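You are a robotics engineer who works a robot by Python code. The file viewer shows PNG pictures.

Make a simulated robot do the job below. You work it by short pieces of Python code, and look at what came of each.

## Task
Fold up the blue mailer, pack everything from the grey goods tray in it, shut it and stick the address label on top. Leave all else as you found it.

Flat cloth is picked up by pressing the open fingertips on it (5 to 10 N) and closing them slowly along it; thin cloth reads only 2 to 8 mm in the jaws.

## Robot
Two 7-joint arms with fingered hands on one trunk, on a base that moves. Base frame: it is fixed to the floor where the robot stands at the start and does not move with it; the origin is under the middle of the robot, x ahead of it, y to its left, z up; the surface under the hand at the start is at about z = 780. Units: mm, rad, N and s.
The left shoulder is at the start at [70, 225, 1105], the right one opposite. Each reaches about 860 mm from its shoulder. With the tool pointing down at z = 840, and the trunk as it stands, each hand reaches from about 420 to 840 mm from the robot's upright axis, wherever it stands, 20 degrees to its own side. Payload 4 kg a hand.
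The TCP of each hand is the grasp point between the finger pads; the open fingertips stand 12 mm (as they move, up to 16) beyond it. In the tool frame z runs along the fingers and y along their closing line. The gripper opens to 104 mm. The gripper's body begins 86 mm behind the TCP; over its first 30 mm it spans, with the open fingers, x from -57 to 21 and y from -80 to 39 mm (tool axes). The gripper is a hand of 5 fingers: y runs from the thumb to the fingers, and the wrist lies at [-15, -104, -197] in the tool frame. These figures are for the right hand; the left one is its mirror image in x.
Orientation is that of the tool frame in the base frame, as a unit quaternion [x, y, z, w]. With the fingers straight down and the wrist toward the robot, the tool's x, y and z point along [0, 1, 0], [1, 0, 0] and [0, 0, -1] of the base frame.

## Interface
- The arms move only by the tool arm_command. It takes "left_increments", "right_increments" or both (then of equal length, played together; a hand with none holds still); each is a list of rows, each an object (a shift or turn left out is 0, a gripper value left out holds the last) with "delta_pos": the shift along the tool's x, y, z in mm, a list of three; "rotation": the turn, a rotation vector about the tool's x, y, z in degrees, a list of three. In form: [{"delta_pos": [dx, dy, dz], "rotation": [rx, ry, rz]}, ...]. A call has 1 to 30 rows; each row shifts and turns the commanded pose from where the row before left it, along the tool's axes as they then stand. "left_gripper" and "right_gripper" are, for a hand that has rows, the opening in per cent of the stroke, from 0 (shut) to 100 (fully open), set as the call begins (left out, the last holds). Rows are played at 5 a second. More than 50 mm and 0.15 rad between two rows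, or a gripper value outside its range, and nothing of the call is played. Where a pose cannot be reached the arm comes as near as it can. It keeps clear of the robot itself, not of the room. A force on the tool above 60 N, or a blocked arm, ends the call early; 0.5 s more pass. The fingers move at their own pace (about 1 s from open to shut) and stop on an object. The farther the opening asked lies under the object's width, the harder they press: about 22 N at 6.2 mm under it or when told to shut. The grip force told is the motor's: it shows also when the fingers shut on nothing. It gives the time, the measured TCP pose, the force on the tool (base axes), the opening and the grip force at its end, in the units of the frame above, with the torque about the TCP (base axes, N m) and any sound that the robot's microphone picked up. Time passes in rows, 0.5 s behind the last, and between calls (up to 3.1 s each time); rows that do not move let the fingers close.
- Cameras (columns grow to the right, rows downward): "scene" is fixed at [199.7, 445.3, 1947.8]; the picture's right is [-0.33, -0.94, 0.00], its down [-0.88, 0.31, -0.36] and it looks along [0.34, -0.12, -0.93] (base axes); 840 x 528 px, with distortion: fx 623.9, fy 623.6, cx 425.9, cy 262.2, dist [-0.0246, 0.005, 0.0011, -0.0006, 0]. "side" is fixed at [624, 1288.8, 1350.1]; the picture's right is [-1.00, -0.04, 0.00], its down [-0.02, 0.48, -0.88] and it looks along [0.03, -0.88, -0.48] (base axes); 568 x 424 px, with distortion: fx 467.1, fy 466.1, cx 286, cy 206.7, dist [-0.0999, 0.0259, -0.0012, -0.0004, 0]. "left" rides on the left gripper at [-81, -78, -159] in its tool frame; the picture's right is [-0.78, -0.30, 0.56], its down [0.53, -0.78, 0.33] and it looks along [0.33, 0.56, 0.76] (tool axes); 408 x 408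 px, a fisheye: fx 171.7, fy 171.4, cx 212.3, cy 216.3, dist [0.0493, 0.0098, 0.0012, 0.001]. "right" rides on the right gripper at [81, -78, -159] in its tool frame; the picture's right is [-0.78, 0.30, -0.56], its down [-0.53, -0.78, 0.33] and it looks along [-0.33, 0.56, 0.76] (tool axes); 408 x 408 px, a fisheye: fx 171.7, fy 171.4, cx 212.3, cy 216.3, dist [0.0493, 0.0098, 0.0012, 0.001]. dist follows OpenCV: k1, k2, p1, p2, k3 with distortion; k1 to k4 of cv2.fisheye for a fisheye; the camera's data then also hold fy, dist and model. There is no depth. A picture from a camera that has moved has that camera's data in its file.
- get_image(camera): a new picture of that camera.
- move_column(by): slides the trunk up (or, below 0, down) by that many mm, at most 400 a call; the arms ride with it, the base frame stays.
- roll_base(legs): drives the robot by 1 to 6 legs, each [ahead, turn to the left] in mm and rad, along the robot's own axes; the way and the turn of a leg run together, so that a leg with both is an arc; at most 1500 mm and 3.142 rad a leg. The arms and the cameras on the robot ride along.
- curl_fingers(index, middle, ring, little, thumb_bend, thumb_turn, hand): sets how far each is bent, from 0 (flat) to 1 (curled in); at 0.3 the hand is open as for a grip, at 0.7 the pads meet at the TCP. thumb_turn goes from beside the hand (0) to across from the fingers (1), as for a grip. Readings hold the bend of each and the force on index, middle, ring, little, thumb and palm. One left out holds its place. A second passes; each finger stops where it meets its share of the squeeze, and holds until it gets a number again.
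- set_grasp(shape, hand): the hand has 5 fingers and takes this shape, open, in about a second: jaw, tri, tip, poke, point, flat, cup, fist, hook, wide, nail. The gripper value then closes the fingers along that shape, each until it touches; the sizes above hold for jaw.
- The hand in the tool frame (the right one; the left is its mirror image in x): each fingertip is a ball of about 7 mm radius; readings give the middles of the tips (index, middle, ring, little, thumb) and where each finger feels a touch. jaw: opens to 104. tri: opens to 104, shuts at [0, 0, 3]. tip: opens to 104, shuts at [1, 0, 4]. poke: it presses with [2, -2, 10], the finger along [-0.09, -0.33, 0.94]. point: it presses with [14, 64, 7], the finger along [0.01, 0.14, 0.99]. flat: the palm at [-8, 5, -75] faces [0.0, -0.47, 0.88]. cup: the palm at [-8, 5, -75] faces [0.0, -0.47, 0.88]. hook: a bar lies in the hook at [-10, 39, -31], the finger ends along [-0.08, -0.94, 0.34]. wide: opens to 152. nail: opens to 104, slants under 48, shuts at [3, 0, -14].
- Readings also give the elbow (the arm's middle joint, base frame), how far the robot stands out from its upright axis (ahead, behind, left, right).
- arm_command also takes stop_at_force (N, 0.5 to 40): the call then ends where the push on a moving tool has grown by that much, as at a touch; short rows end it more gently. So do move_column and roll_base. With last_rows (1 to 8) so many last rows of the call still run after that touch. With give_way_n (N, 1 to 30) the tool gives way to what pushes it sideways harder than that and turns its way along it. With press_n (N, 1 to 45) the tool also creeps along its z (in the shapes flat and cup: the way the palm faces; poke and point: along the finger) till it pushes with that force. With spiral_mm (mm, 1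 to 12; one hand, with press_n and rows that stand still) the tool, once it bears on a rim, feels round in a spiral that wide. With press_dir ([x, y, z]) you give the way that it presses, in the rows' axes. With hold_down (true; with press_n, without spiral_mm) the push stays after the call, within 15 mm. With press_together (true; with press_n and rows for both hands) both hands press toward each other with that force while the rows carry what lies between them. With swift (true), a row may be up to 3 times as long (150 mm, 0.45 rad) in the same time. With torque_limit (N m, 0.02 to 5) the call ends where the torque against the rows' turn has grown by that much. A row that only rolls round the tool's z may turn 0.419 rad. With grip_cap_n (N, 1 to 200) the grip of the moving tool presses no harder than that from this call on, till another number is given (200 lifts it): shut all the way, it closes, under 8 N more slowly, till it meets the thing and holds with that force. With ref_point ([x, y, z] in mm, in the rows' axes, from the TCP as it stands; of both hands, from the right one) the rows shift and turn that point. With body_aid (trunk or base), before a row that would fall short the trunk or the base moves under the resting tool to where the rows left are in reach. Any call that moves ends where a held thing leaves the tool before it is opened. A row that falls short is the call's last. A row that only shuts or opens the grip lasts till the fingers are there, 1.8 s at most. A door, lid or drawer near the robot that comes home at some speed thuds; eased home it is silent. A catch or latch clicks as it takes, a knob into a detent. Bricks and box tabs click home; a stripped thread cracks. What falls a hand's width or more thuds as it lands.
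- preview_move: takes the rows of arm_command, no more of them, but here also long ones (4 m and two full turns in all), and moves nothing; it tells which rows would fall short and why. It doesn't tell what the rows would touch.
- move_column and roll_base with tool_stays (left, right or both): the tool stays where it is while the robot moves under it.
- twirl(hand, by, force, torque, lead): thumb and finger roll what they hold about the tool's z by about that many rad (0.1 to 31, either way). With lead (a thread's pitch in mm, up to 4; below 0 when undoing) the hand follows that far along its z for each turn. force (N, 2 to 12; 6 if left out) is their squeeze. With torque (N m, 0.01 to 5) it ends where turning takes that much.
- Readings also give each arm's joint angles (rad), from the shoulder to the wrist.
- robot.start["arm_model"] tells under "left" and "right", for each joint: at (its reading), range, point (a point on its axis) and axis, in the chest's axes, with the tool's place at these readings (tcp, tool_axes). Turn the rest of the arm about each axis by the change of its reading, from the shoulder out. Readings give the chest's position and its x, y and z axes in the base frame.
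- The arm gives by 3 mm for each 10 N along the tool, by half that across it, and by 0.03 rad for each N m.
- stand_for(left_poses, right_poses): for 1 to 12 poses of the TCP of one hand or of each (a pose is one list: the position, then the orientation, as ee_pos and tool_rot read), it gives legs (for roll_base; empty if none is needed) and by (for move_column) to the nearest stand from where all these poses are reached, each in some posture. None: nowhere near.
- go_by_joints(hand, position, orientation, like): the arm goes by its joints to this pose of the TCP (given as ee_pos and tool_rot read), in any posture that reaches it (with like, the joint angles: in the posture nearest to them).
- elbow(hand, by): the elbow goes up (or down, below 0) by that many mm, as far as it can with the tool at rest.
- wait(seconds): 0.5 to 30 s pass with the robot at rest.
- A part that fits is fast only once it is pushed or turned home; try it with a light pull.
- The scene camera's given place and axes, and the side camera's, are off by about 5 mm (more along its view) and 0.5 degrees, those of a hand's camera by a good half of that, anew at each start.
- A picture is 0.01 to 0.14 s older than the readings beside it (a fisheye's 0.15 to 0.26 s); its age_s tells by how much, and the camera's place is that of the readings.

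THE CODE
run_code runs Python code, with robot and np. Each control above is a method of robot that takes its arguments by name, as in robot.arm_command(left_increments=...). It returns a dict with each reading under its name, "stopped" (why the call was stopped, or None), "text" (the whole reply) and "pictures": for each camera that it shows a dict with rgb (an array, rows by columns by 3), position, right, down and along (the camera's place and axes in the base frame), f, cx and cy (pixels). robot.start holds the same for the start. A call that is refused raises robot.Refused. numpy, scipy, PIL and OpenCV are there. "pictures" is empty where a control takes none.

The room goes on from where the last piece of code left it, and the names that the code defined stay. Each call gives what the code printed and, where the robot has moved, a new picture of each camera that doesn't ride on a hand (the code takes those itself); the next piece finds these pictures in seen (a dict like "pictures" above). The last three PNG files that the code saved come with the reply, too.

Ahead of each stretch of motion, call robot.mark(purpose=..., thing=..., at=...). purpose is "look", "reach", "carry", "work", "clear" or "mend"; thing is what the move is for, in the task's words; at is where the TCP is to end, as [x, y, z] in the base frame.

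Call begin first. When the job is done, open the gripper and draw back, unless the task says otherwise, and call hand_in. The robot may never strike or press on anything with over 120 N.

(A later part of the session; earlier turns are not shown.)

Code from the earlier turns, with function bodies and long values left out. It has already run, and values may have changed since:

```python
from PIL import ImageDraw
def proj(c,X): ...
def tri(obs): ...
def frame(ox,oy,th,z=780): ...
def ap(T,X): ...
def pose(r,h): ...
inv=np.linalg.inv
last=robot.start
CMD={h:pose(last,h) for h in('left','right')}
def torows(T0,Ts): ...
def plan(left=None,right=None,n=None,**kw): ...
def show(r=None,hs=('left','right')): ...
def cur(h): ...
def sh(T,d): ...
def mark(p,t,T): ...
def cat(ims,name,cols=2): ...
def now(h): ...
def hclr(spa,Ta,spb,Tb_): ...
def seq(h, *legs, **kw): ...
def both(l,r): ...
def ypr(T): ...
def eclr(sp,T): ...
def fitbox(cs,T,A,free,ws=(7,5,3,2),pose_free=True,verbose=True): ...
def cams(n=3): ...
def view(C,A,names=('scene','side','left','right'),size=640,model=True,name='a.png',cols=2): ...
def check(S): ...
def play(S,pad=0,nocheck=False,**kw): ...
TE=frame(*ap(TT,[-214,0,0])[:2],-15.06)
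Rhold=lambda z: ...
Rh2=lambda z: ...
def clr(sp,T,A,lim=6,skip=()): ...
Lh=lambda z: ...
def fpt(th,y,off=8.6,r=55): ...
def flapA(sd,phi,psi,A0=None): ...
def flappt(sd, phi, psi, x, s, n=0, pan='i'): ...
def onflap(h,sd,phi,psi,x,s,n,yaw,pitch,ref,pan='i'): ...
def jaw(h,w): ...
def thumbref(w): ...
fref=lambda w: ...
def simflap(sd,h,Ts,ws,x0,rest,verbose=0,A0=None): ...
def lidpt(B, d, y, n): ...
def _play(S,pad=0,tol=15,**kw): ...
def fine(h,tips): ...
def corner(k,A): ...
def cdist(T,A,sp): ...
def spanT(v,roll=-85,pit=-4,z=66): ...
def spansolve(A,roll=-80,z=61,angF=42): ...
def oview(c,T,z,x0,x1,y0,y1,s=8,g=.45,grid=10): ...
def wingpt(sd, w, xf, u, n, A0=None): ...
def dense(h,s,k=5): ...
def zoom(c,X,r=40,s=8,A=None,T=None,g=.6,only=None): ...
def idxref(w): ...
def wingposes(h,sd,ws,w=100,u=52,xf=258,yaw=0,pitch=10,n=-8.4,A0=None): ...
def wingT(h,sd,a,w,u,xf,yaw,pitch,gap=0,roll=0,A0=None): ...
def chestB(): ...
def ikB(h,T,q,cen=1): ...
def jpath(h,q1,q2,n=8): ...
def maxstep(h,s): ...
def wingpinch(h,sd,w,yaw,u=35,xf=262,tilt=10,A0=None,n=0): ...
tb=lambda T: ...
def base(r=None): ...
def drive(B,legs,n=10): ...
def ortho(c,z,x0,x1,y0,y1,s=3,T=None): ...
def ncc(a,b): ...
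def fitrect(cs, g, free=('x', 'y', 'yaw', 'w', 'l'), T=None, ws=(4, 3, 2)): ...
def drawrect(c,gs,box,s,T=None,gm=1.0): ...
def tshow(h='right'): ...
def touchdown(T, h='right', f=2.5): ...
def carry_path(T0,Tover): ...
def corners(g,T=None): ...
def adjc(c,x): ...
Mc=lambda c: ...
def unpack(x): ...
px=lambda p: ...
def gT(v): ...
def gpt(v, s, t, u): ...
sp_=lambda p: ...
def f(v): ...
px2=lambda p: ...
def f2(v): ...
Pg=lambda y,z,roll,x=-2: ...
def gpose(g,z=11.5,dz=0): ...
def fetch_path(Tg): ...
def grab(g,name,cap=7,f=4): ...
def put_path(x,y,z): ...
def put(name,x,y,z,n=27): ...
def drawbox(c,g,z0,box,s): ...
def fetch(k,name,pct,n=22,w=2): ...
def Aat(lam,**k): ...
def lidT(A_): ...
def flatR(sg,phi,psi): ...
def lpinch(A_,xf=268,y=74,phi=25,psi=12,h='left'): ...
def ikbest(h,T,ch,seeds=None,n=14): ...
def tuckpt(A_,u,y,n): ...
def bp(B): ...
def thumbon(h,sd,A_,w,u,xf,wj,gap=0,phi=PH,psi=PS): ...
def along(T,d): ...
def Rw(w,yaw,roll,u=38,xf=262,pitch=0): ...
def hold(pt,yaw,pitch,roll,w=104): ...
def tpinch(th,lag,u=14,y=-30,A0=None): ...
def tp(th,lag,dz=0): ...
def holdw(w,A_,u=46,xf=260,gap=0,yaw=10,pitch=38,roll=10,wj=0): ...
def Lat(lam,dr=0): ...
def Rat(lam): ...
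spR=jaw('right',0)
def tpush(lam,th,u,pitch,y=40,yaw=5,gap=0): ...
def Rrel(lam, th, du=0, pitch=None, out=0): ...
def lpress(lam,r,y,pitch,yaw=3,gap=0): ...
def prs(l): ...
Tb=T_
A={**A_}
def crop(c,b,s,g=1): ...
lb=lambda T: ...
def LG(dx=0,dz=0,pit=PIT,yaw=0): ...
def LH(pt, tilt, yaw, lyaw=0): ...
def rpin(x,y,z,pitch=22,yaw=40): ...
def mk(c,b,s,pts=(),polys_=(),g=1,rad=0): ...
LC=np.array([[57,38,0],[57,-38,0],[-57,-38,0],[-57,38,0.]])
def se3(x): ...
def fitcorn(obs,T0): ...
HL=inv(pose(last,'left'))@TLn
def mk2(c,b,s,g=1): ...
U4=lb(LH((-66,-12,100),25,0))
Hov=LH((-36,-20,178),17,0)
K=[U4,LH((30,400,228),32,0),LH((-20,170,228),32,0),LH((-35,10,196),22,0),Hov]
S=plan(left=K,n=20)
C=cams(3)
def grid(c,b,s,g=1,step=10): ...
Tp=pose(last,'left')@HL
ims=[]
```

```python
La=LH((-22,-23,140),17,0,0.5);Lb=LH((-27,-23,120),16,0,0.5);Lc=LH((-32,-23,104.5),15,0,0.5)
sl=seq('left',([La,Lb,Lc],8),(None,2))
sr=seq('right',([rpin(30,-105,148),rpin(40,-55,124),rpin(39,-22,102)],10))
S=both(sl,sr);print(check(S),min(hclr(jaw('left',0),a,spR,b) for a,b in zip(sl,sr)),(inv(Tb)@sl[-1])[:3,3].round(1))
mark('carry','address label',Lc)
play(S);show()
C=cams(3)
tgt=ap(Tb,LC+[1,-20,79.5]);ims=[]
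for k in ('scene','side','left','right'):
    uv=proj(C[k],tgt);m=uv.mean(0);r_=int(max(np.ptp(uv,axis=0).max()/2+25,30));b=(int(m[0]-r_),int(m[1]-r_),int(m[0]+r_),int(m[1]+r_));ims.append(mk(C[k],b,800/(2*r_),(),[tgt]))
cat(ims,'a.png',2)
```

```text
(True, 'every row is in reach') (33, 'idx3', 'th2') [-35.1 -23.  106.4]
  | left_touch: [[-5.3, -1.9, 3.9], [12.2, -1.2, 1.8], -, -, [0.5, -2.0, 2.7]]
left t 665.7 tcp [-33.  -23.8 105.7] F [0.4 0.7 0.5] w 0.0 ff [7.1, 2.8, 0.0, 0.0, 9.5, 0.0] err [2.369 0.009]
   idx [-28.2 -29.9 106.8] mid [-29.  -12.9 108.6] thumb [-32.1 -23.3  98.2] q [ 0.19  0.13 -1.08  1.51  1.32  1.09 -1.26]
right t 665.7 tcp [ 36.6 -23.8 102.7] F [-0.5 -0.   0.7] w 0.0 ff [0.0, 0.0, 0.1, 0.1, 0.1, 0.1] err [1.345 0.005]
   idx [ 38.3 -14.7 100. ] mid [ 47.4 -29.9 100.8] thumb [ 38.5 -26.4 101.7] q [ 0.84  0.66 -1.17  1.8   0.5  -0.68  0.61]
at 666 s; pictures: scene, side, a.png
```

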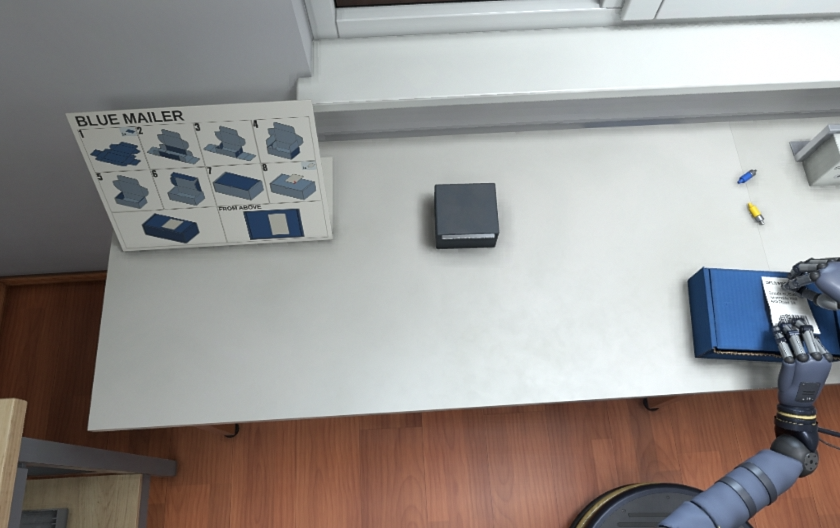

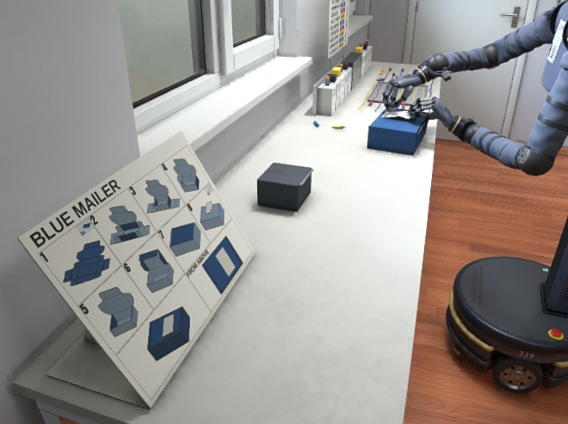

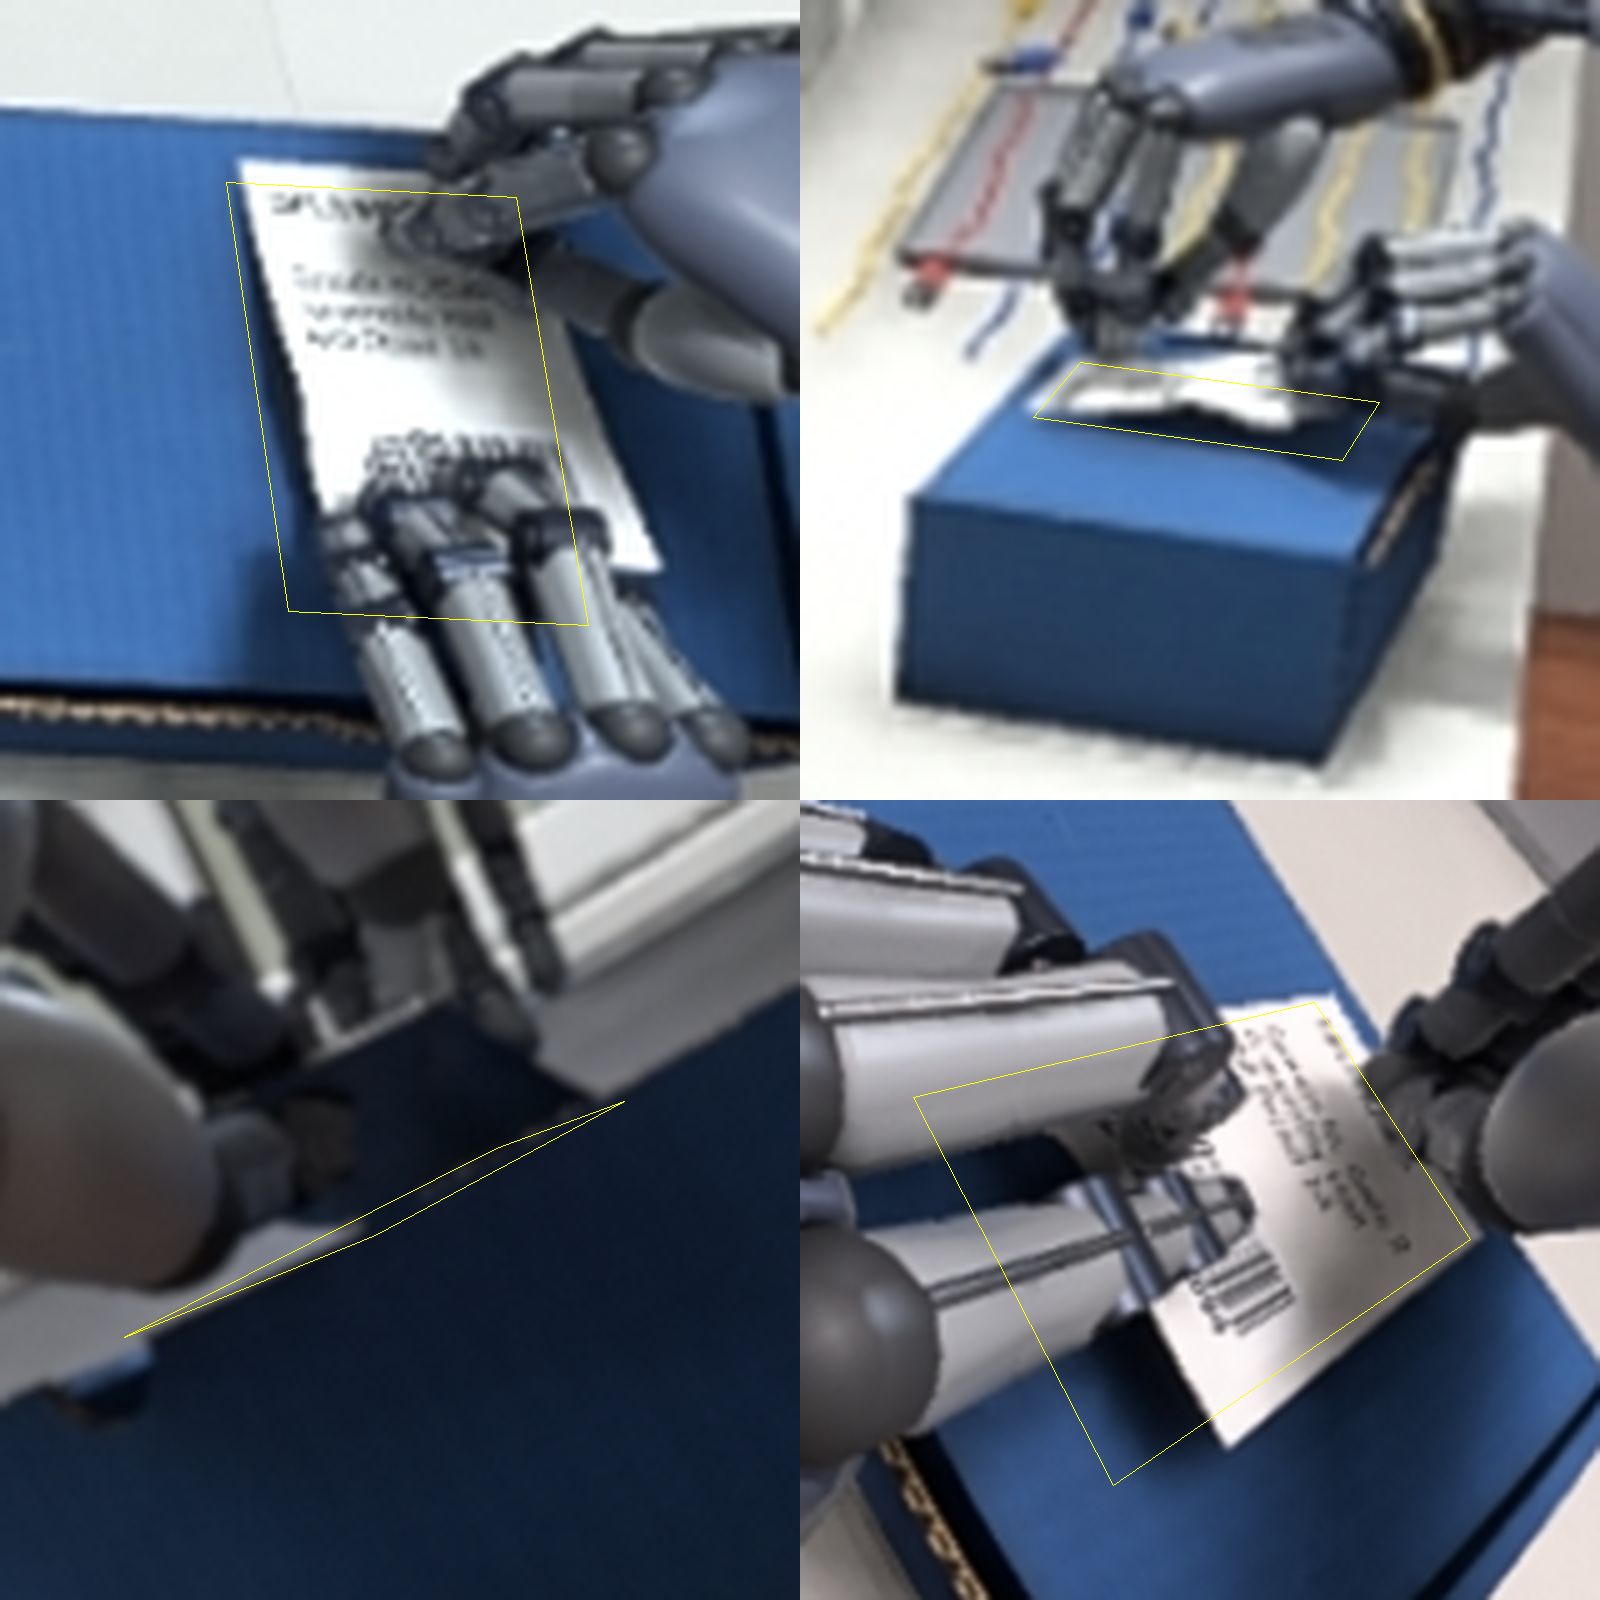

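```python
Ld=sh(cur('left'),(-5,3.5,0))
sl=seq('left',([Ld],2),(None,4));sr=seq('right',([rpin(38,-20,93)],3),([rpin(38,-20,82)],3),ease=False)
mark('work','address label',rpin(38,-20,86))
play(both(sl,sr),pad=2,stop_at_force=6);show()
def look():
    global C
    C=cams(3);ims=[]
    for k in ('scene','side','left','right'):
        uv=proj(C[k],tgt);m=uv.mean(0);r_=int(max(np.ptp(uv,axis=0).max()/2+25,30));b=(int(m[0]-r_),int(m[1]-r_),int(m[0]+r_),int(m[1]+r_));ims.append(mk(C[k],b,800/(2*r_),(),[tgt],g=.6 if k=='left' else 1))
    cat(ims,'a.png',2)
look()
```

```text
| left_touch: [[-5.2, -2.0, 3.8], [12.5, -0.5, 1.2], -, -, [0.2, -2.0, 3.0]]
STOPPED: stopped in row 7 (right hand): the force on the tool changed by as much as was asked; the commanded pose now lies on the row's line, as far along as the tool got
left t 667.6 tcp [-39.7 -20.6 104.5] F [ 0.2  0.2 -0.4] w 0.0 ff [7.2, 2.6, 0.0, 0.1, 9.8, 0.0] err [0. 0.]
   idx [-34.9 -26.7 105.6] mid [-35.7  -9.7 107.4] thumb [-38.8 -20.1  97. ] q [ 0.18  0.14 -1.08  1.52  1.31  1.09 -1.26]
right t 667.6 tcp [ 36.7 -21.6  90.6] F [0.4 0.9 1.3] w 0.0 ff [0.1, 0.1, 0.0, 0.0, 0.0, 0.1] err [0. 0.]
   idx [ 38.4 -12.5  88. ] mid [ 47.5 -27.7  88.8] thumb [ 38.6 -24.2  89.6] q [ 0.82  0.65 -1.17  1.77  0.47 -0.65  0.61]
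at 668 s; pictures: scene, side, a.png
```

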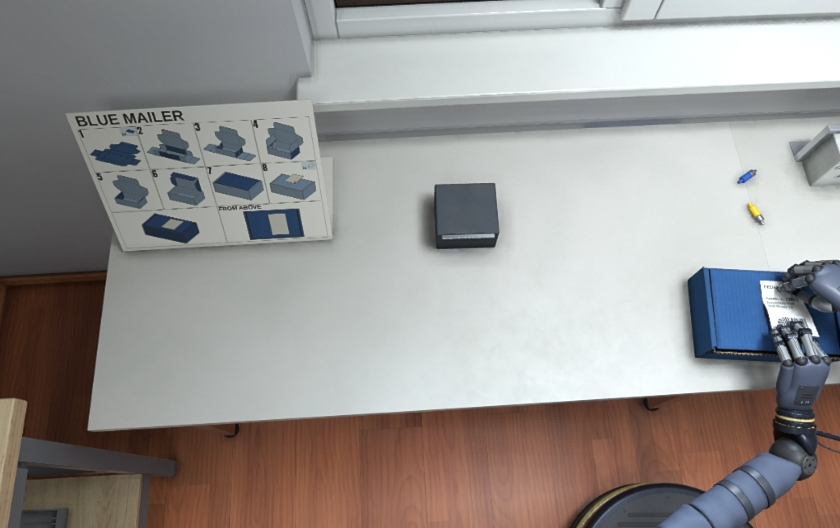

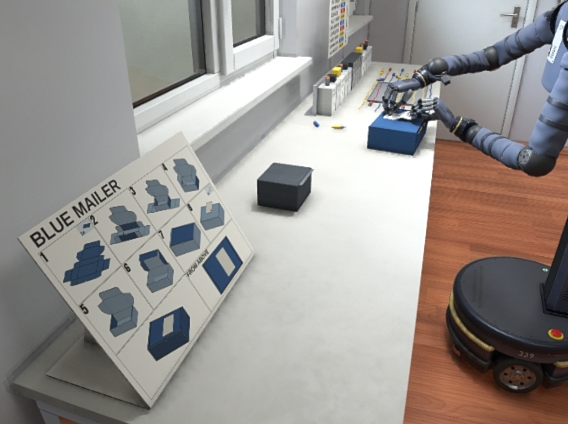

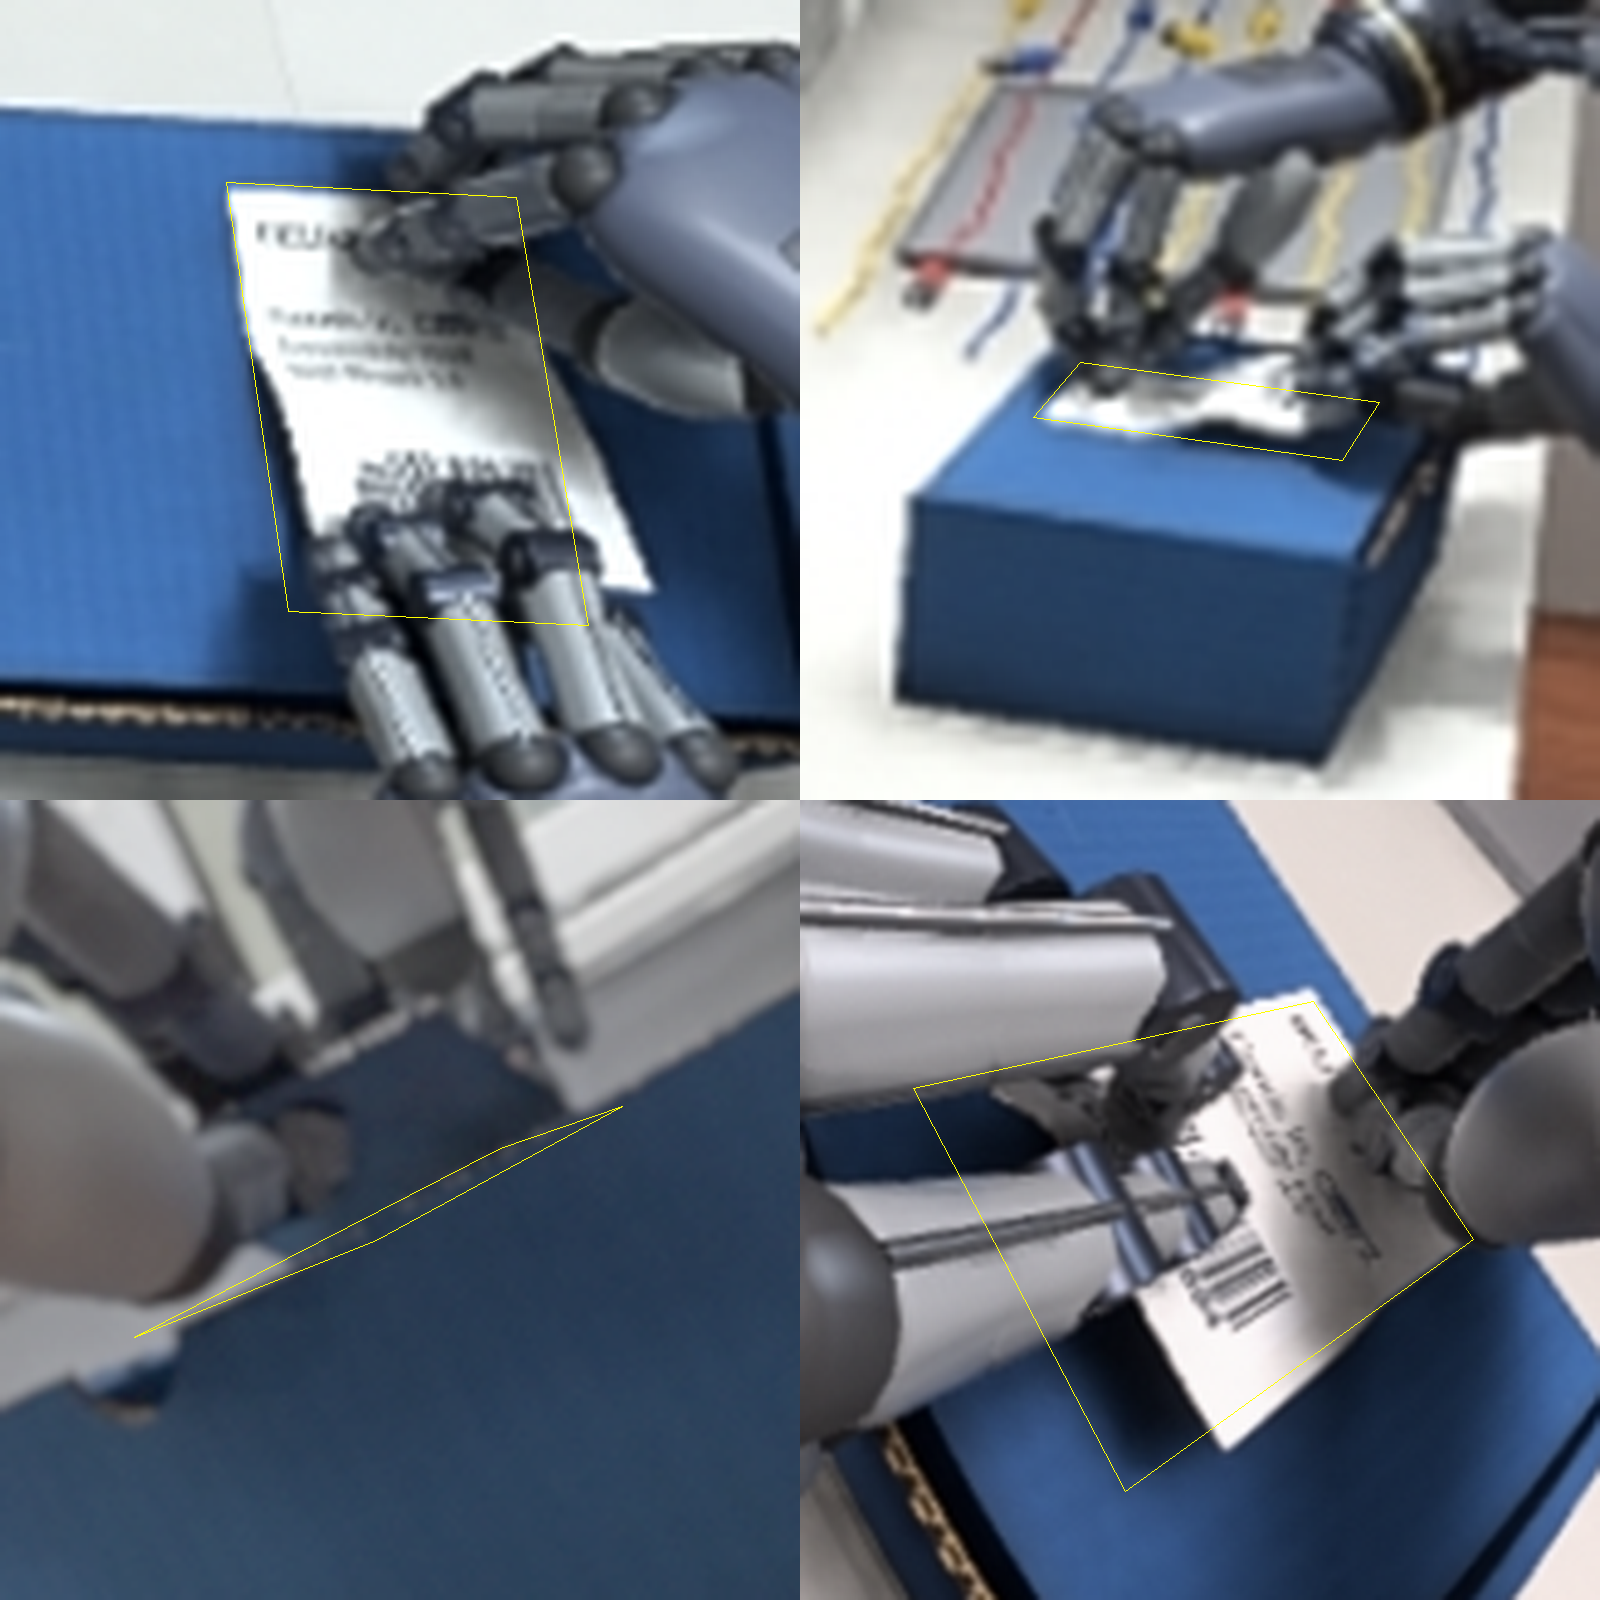

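```python
cl=cur('left');cr_=cur('right')
La=sh(cl,(-3,0,4));Lb=sh(cl,(-30,0,6));Lc=sh(cl,(-66,6,14))
sl=seq('left',([La],2),([Lb,Lc],6));sr=seq('right',([sh(cr_,(0,0,-2))],1),(None,7))
for T in sl: print(clr(jaw('left',14),inv(Tb)@T,A,4),end=' ')
mark('clear','address label',Lc)
play(both(sl,sr),left_gripper=14);show()
look()
```

```text
{'th2/F': 2.2, 'th2/lid': 3.3} {'th2/F': 3.8} {'th2/F': 3.3} {'th2/F': 3.5} {} {} {} {}   | left_touch: [-, -, -, -, [-0.9, -9.3, 2.9]]
left t 669.7 tcp [-106.3  -15.1  117.2] F [-0.2 -0.1  0.3] w 17.6 ff [0.0, 0.0, 0.0, 0.0, 0.7, 0.0] err [1.507 0.007]
   idx [-99.  -20.4 130.4] mid [-98.9  -3.7 129.1] thumb [-108.1  -15.    99.8] q [ 0.04  0.21 -1.13  1.71  1.26  1.13 -1.35]
right t 669.7 tcp [ 36.2 -21.2  90.3] F [-0.8  0.3  3.7] w 0.0 ff [0.0, 0.0, 0.1, 0.0, 0.0, 0.0] err [1.797 0.005]
   idx [ 37.9 -12.1  87.7] mid [ 47.1 -27.3  88.4] thumb [ 37.1 -21.7  89.7] q [ 0.81  0.65 -1.17  1.77  0.47 -0.64  0.61]
at 670 s; pictures: scene, side, a.png
```

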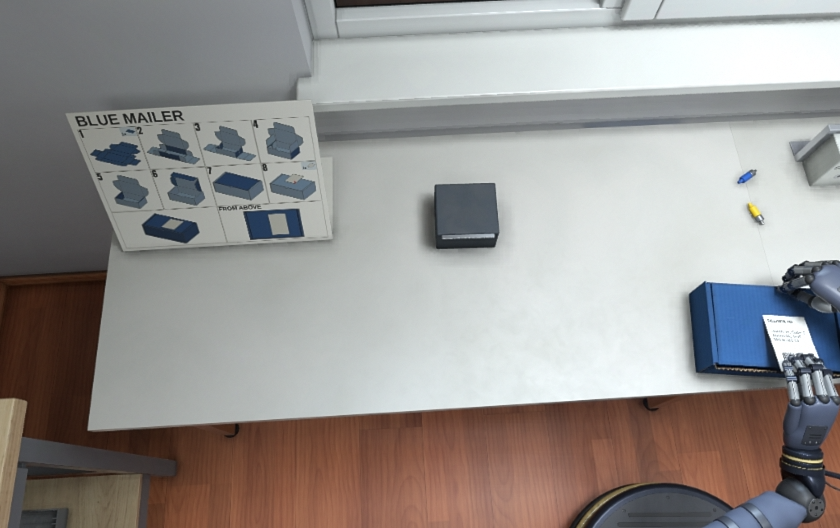

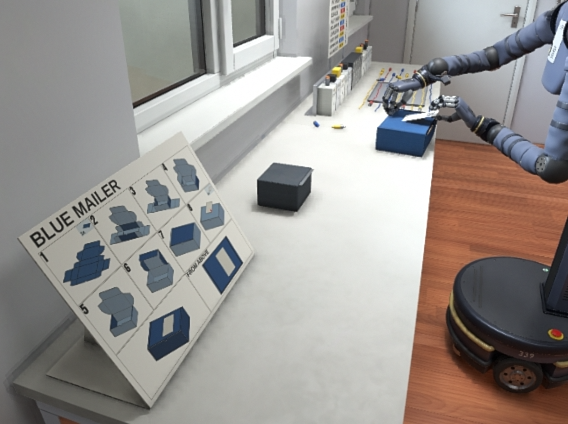

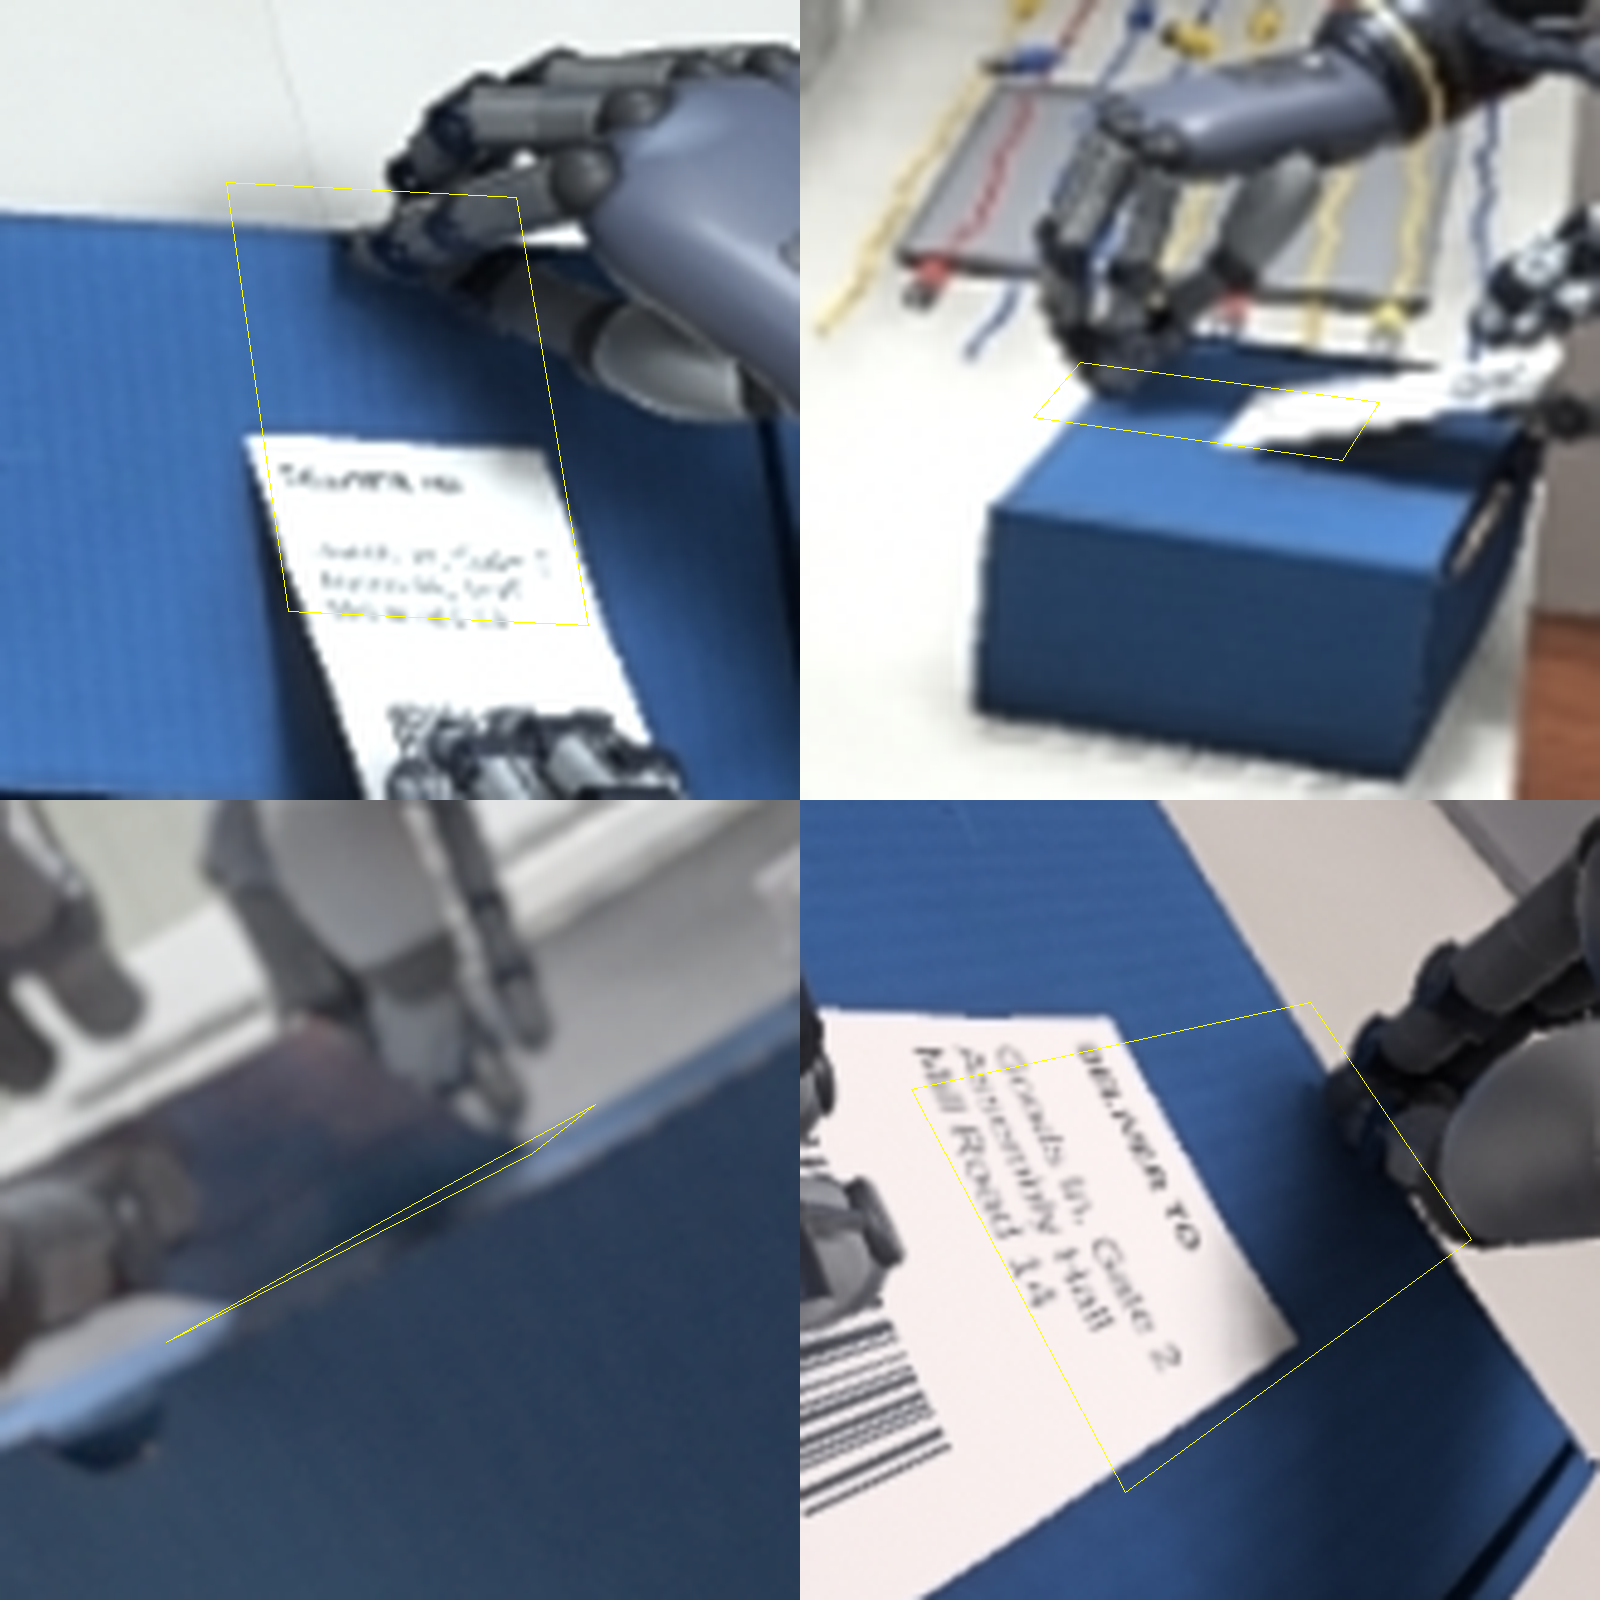

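```python
Tprev=Tb.copy()
T_,A_=fitbox([C['scene'],C['side'],C['right'],C['left']],Tb@frame(-27,0,0),A,['lid'],ws=(7,5,3,2));Tb=T_
print((inv(Tprev)@Tb)[:3,3].round(1),(inv(TE)@Tb)[:3,3].round());show()
print(last['left_fingertips'],last['left_touch'],last['left_bend'],last['left_wrist_torque'],last['left_finger_force'])
cat([grid(C['scene'],(750,290,840,380),8.8),grid(C['side'],(385,85,465,145),10),grid(C['left'],(180,205,300,325),6.6,.6),grid(C['right'],(40,110,240,310),4,1.5,20)],'a.png',2)
```

```text
fit [ 260.2 -249.9  -22.9] {'B': 91.0, 'lid': 90.1, 'wL': 90.0, 'F': 88.0, 'eFL': 90.0, 'eFR': 85.9, 'eBL': 90.0, 'eBR': 93.1, 'oR': 90.0, 'sR': 90.0, 'iR': 91.0, 'oL': 90.0, 'sL': 90.0, 'iL': 91.0, 'wR': 90.0, 'tuck': 90.0} [179, 238, 119, 162] 0.49
[-30.   -0.2   0. ] [ 100. -150.    0.]
left t 669.7 tcp [-76.1 -16.  117.2] F [-0.2 -0.1  0.3] w 17.6 ff [0.0, 0.0, 0.0, 0.0, 0.7, 0.0] err [1.507 0.007]
   idx [-68.7 -21.2 130.4] mid [-68.9  -4.5 129.1] thumb [-77.9 -15.9  99.8] q [ 0.04  0.21 -1.13  1.71  1.26  1.13 -1.35]
right t 669.7 tcp [ 66.5 -20.1  90.3] F [-0.8  0.3  3.7] w 0.0 ff [0.0, 0.0, 0.1, 0.0, 0.0, 0.0] err [1.797 0.005]
   idx [ 68.  -11.   87.7] mid [ 77.4 -26.   88.4] thumb [ 67.4 -20.6  89.7] q [ 0.81  0.65 -1.17  1.77  0.47 -0.64  0.61]
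[[-5.4, 14.7, 3.5], [11.3, 13.5, 4.0], [26.8, 15.1, 0.7], [42.4, 17.5, -11.5], [0.1, -17.2, 2.9]] [None, None, None, None, [-0.9, -9.3, 2.9]] [0.65, 0.65, 0.65, 0.64, 0.62, 1.0] [-0.01, 0.04, -0.02] 0.0
at 670 s; pictures: a.png
```

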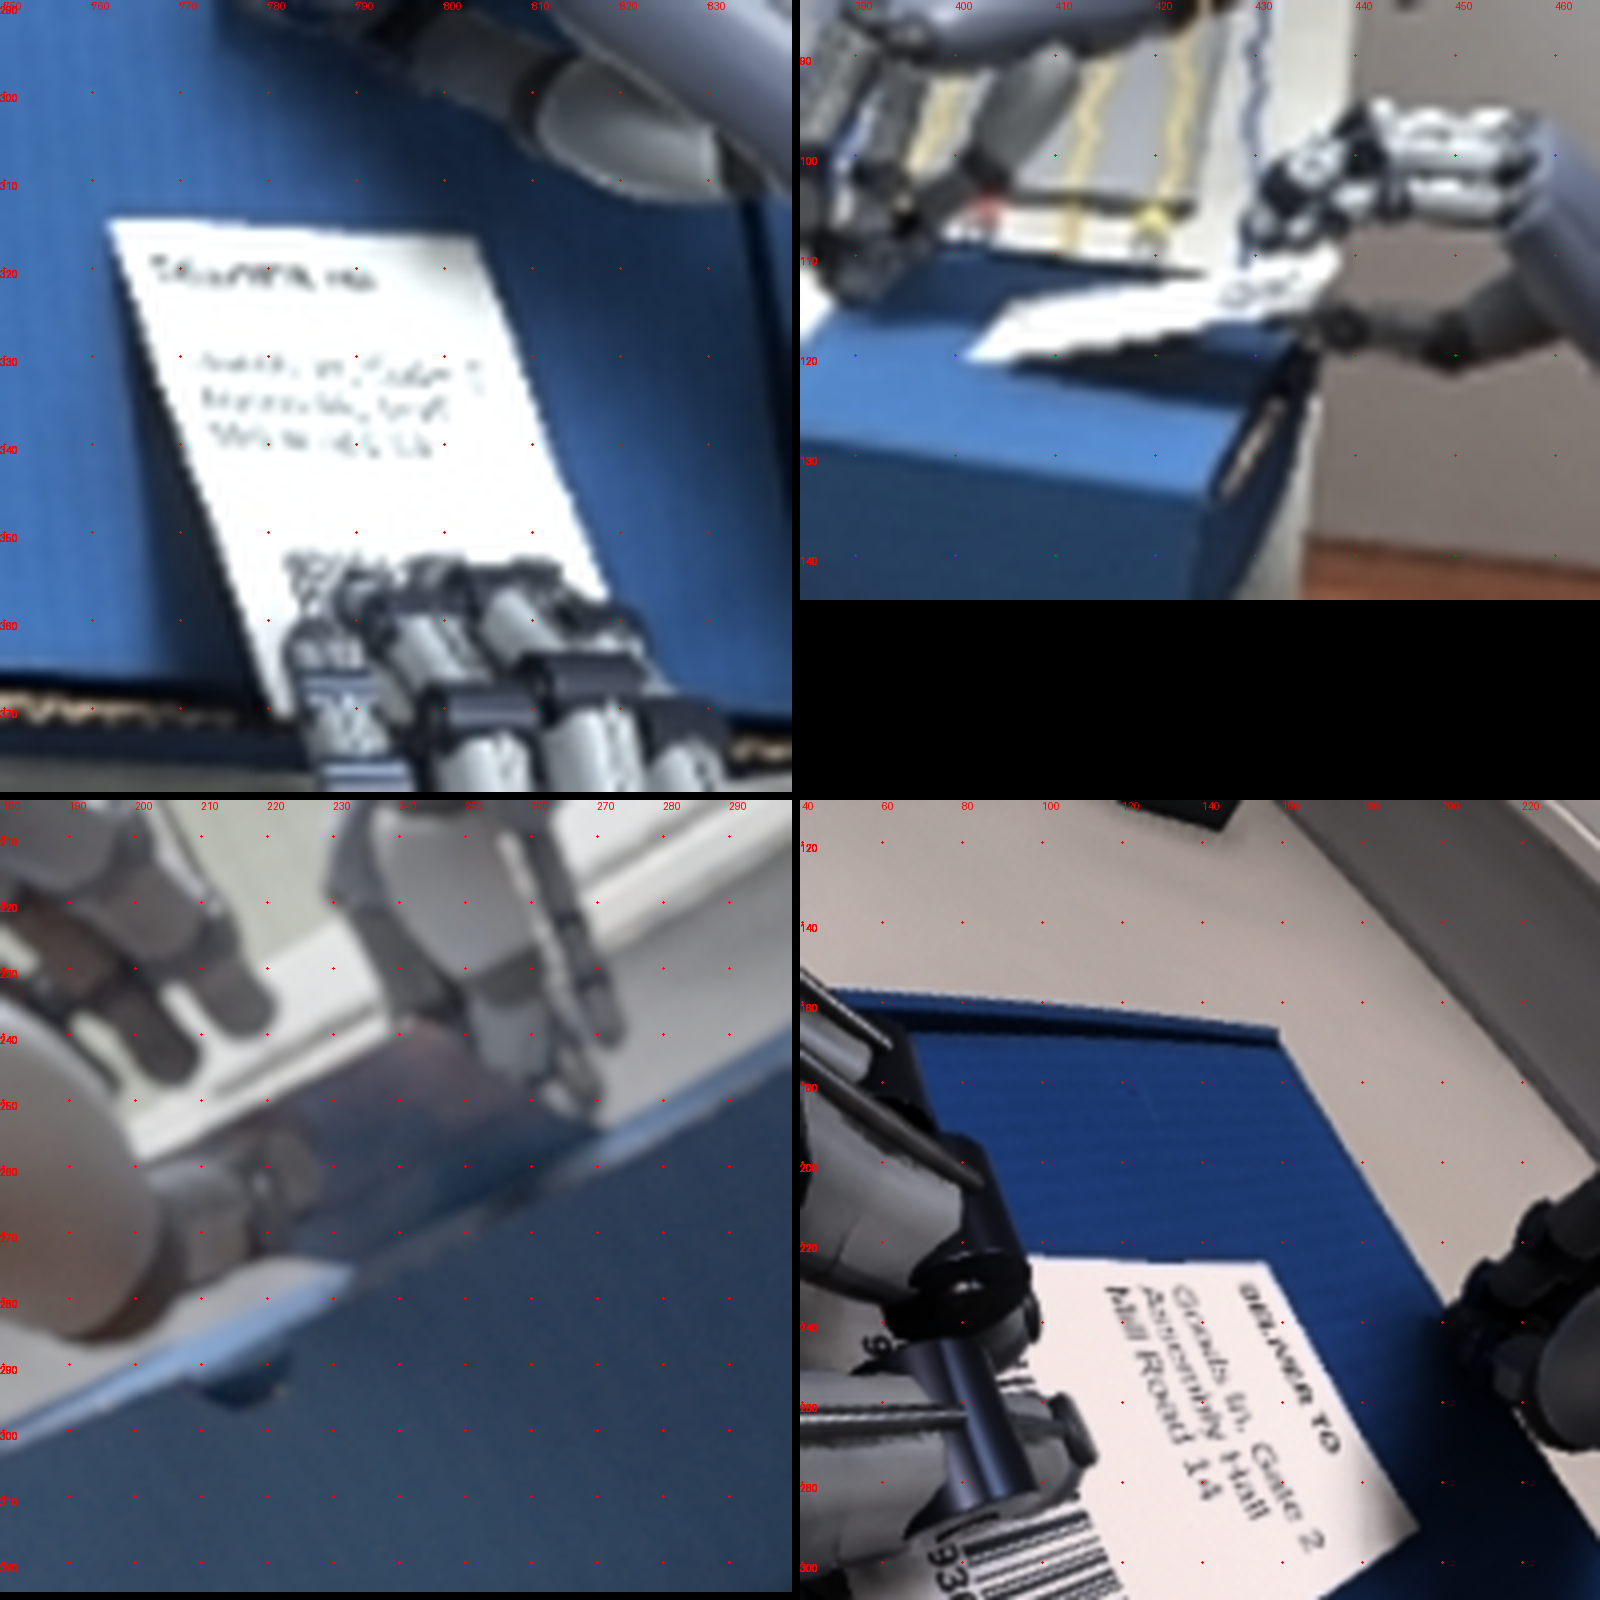

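```python
A={**A_}
for nme,uv,uvr in (('farL',(761.6,314.2),(156.5,225.2)),('farR',(803.6,316.3),(194,291.3))):
    X,e=tri([(C['scene'],*uv),(C['right'],*uvr)]);print(nme,ap(inv(Tb),X).round(1),e)
print(ap(inv(TE)@Tb,[[-80,122,0],[-80,-122,0]]).round(),ypr(cur('left')),ypr(cur('right')))
for yaw,pit in((40,22),(55,20),(65,20)):
  for x in (25,15):
    T=rpin(x,-20,86,pit,yaw);print(yaw,x,hclr(spR,T,jaw('left',16),LH((-35,-20,106),15,0)),robot.preview_move(right_increments=torows(CMD['right'],[Tb@T]),left_increments=torows(CMD['left'],[Tb@LH((-35,-20,106),15,0)]))['text'].split('\n')[0][:100])
```

```text
farL [20.1 23.9 81.7] [array([ 0.3, -0.6]), array([-1.1,  0.1])]
farR [ 20.1 -52.1  81.6] [array([-0., -0.]), array([0., 0.])]
[[  37.  -18.    0.]
 [   4. -260.    0.]] [ 1. 75. -0.] [41. 22. -0.]
40 25 (12, 'th1', 'idx3') every row is in reach
40 15 (6, 'th1', 'idx3') every row is in reach
55 25 (23, 'th1', 'idx3') every row is in reach
55 15 (16, 'th1', 'idx3') every row is in reach
65 25 (30, 'th1', 'idx3') every row is in reach
65 15 (22, 'th2', 'idx3') every row is in reach
at 670 s; pictures: scene, side
```

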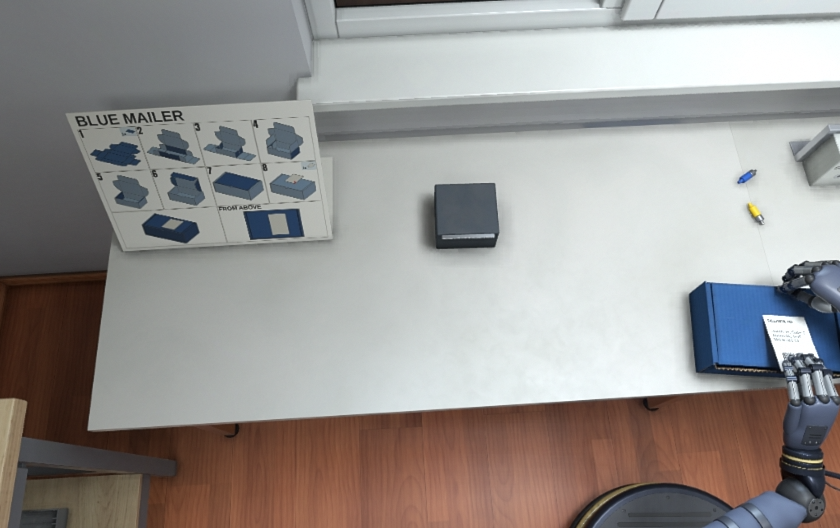

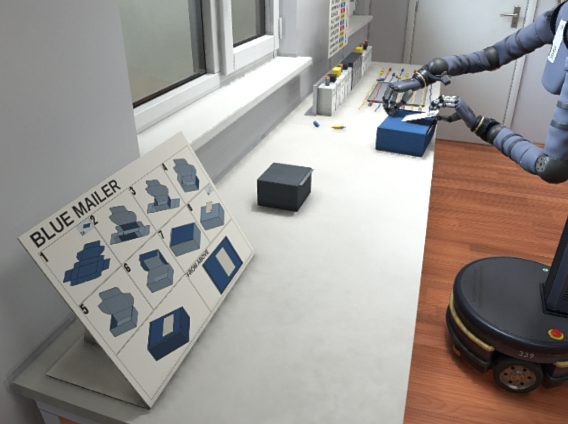

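```python
La=LH((-72,-17,119),15,0,0.5);Lb=LH((-63,-19,138),15,0,0.5);Lc=LH((-54,-21,152),15,0,0.5)
mark('mend','address label',Lc)
s=seq('left',([La],4),([Lb,Lc],5))
play({'left':s},left_gripper=0,grip_cap_n=8);show()
tgt=ap(Tb,LC+[1,-20,79.5]);look()
```

```text
| left_touch: [[-7.4, -3.3, 3.3], [11.1, -3.6, 2.5], -, -, [0.5, -3.7, 2.7]]
left t 671.9 tcp [-57.5 -21.6 154.4] F [-0.3 -0.2  1. ] w 0.0 ff [3.1, 1.9, 0.0, 0.0, 4.1, 0.1] err [0.866 0.005]
   idx [-53.1 -27.6 155. ] mid [-53.4 -10.6 153.7] thumb [-58.2 -22.6 143.7] q [ 0.07  0.19 -1.08  1.79  1.32  1.05 -1.44]
right t 671.9 tcp [ 66.5 -20.1  90.3] F [-0.9 -0.7  3.2] w 0.0 ff [0.0, 0.0, 0.0, 0.0, 0.0, 0.0] err [1.797 0.005]
   idx [ 68.  -11.   87.7] mid [ 77.4 -26.   88.4] thumb [ 67.4 -20.6  89.7] q [ 0.81  0.65 -1.17  1.77  0.47 -0.64  0.61]
at 672 s; pictures: scene, side, a.png
```

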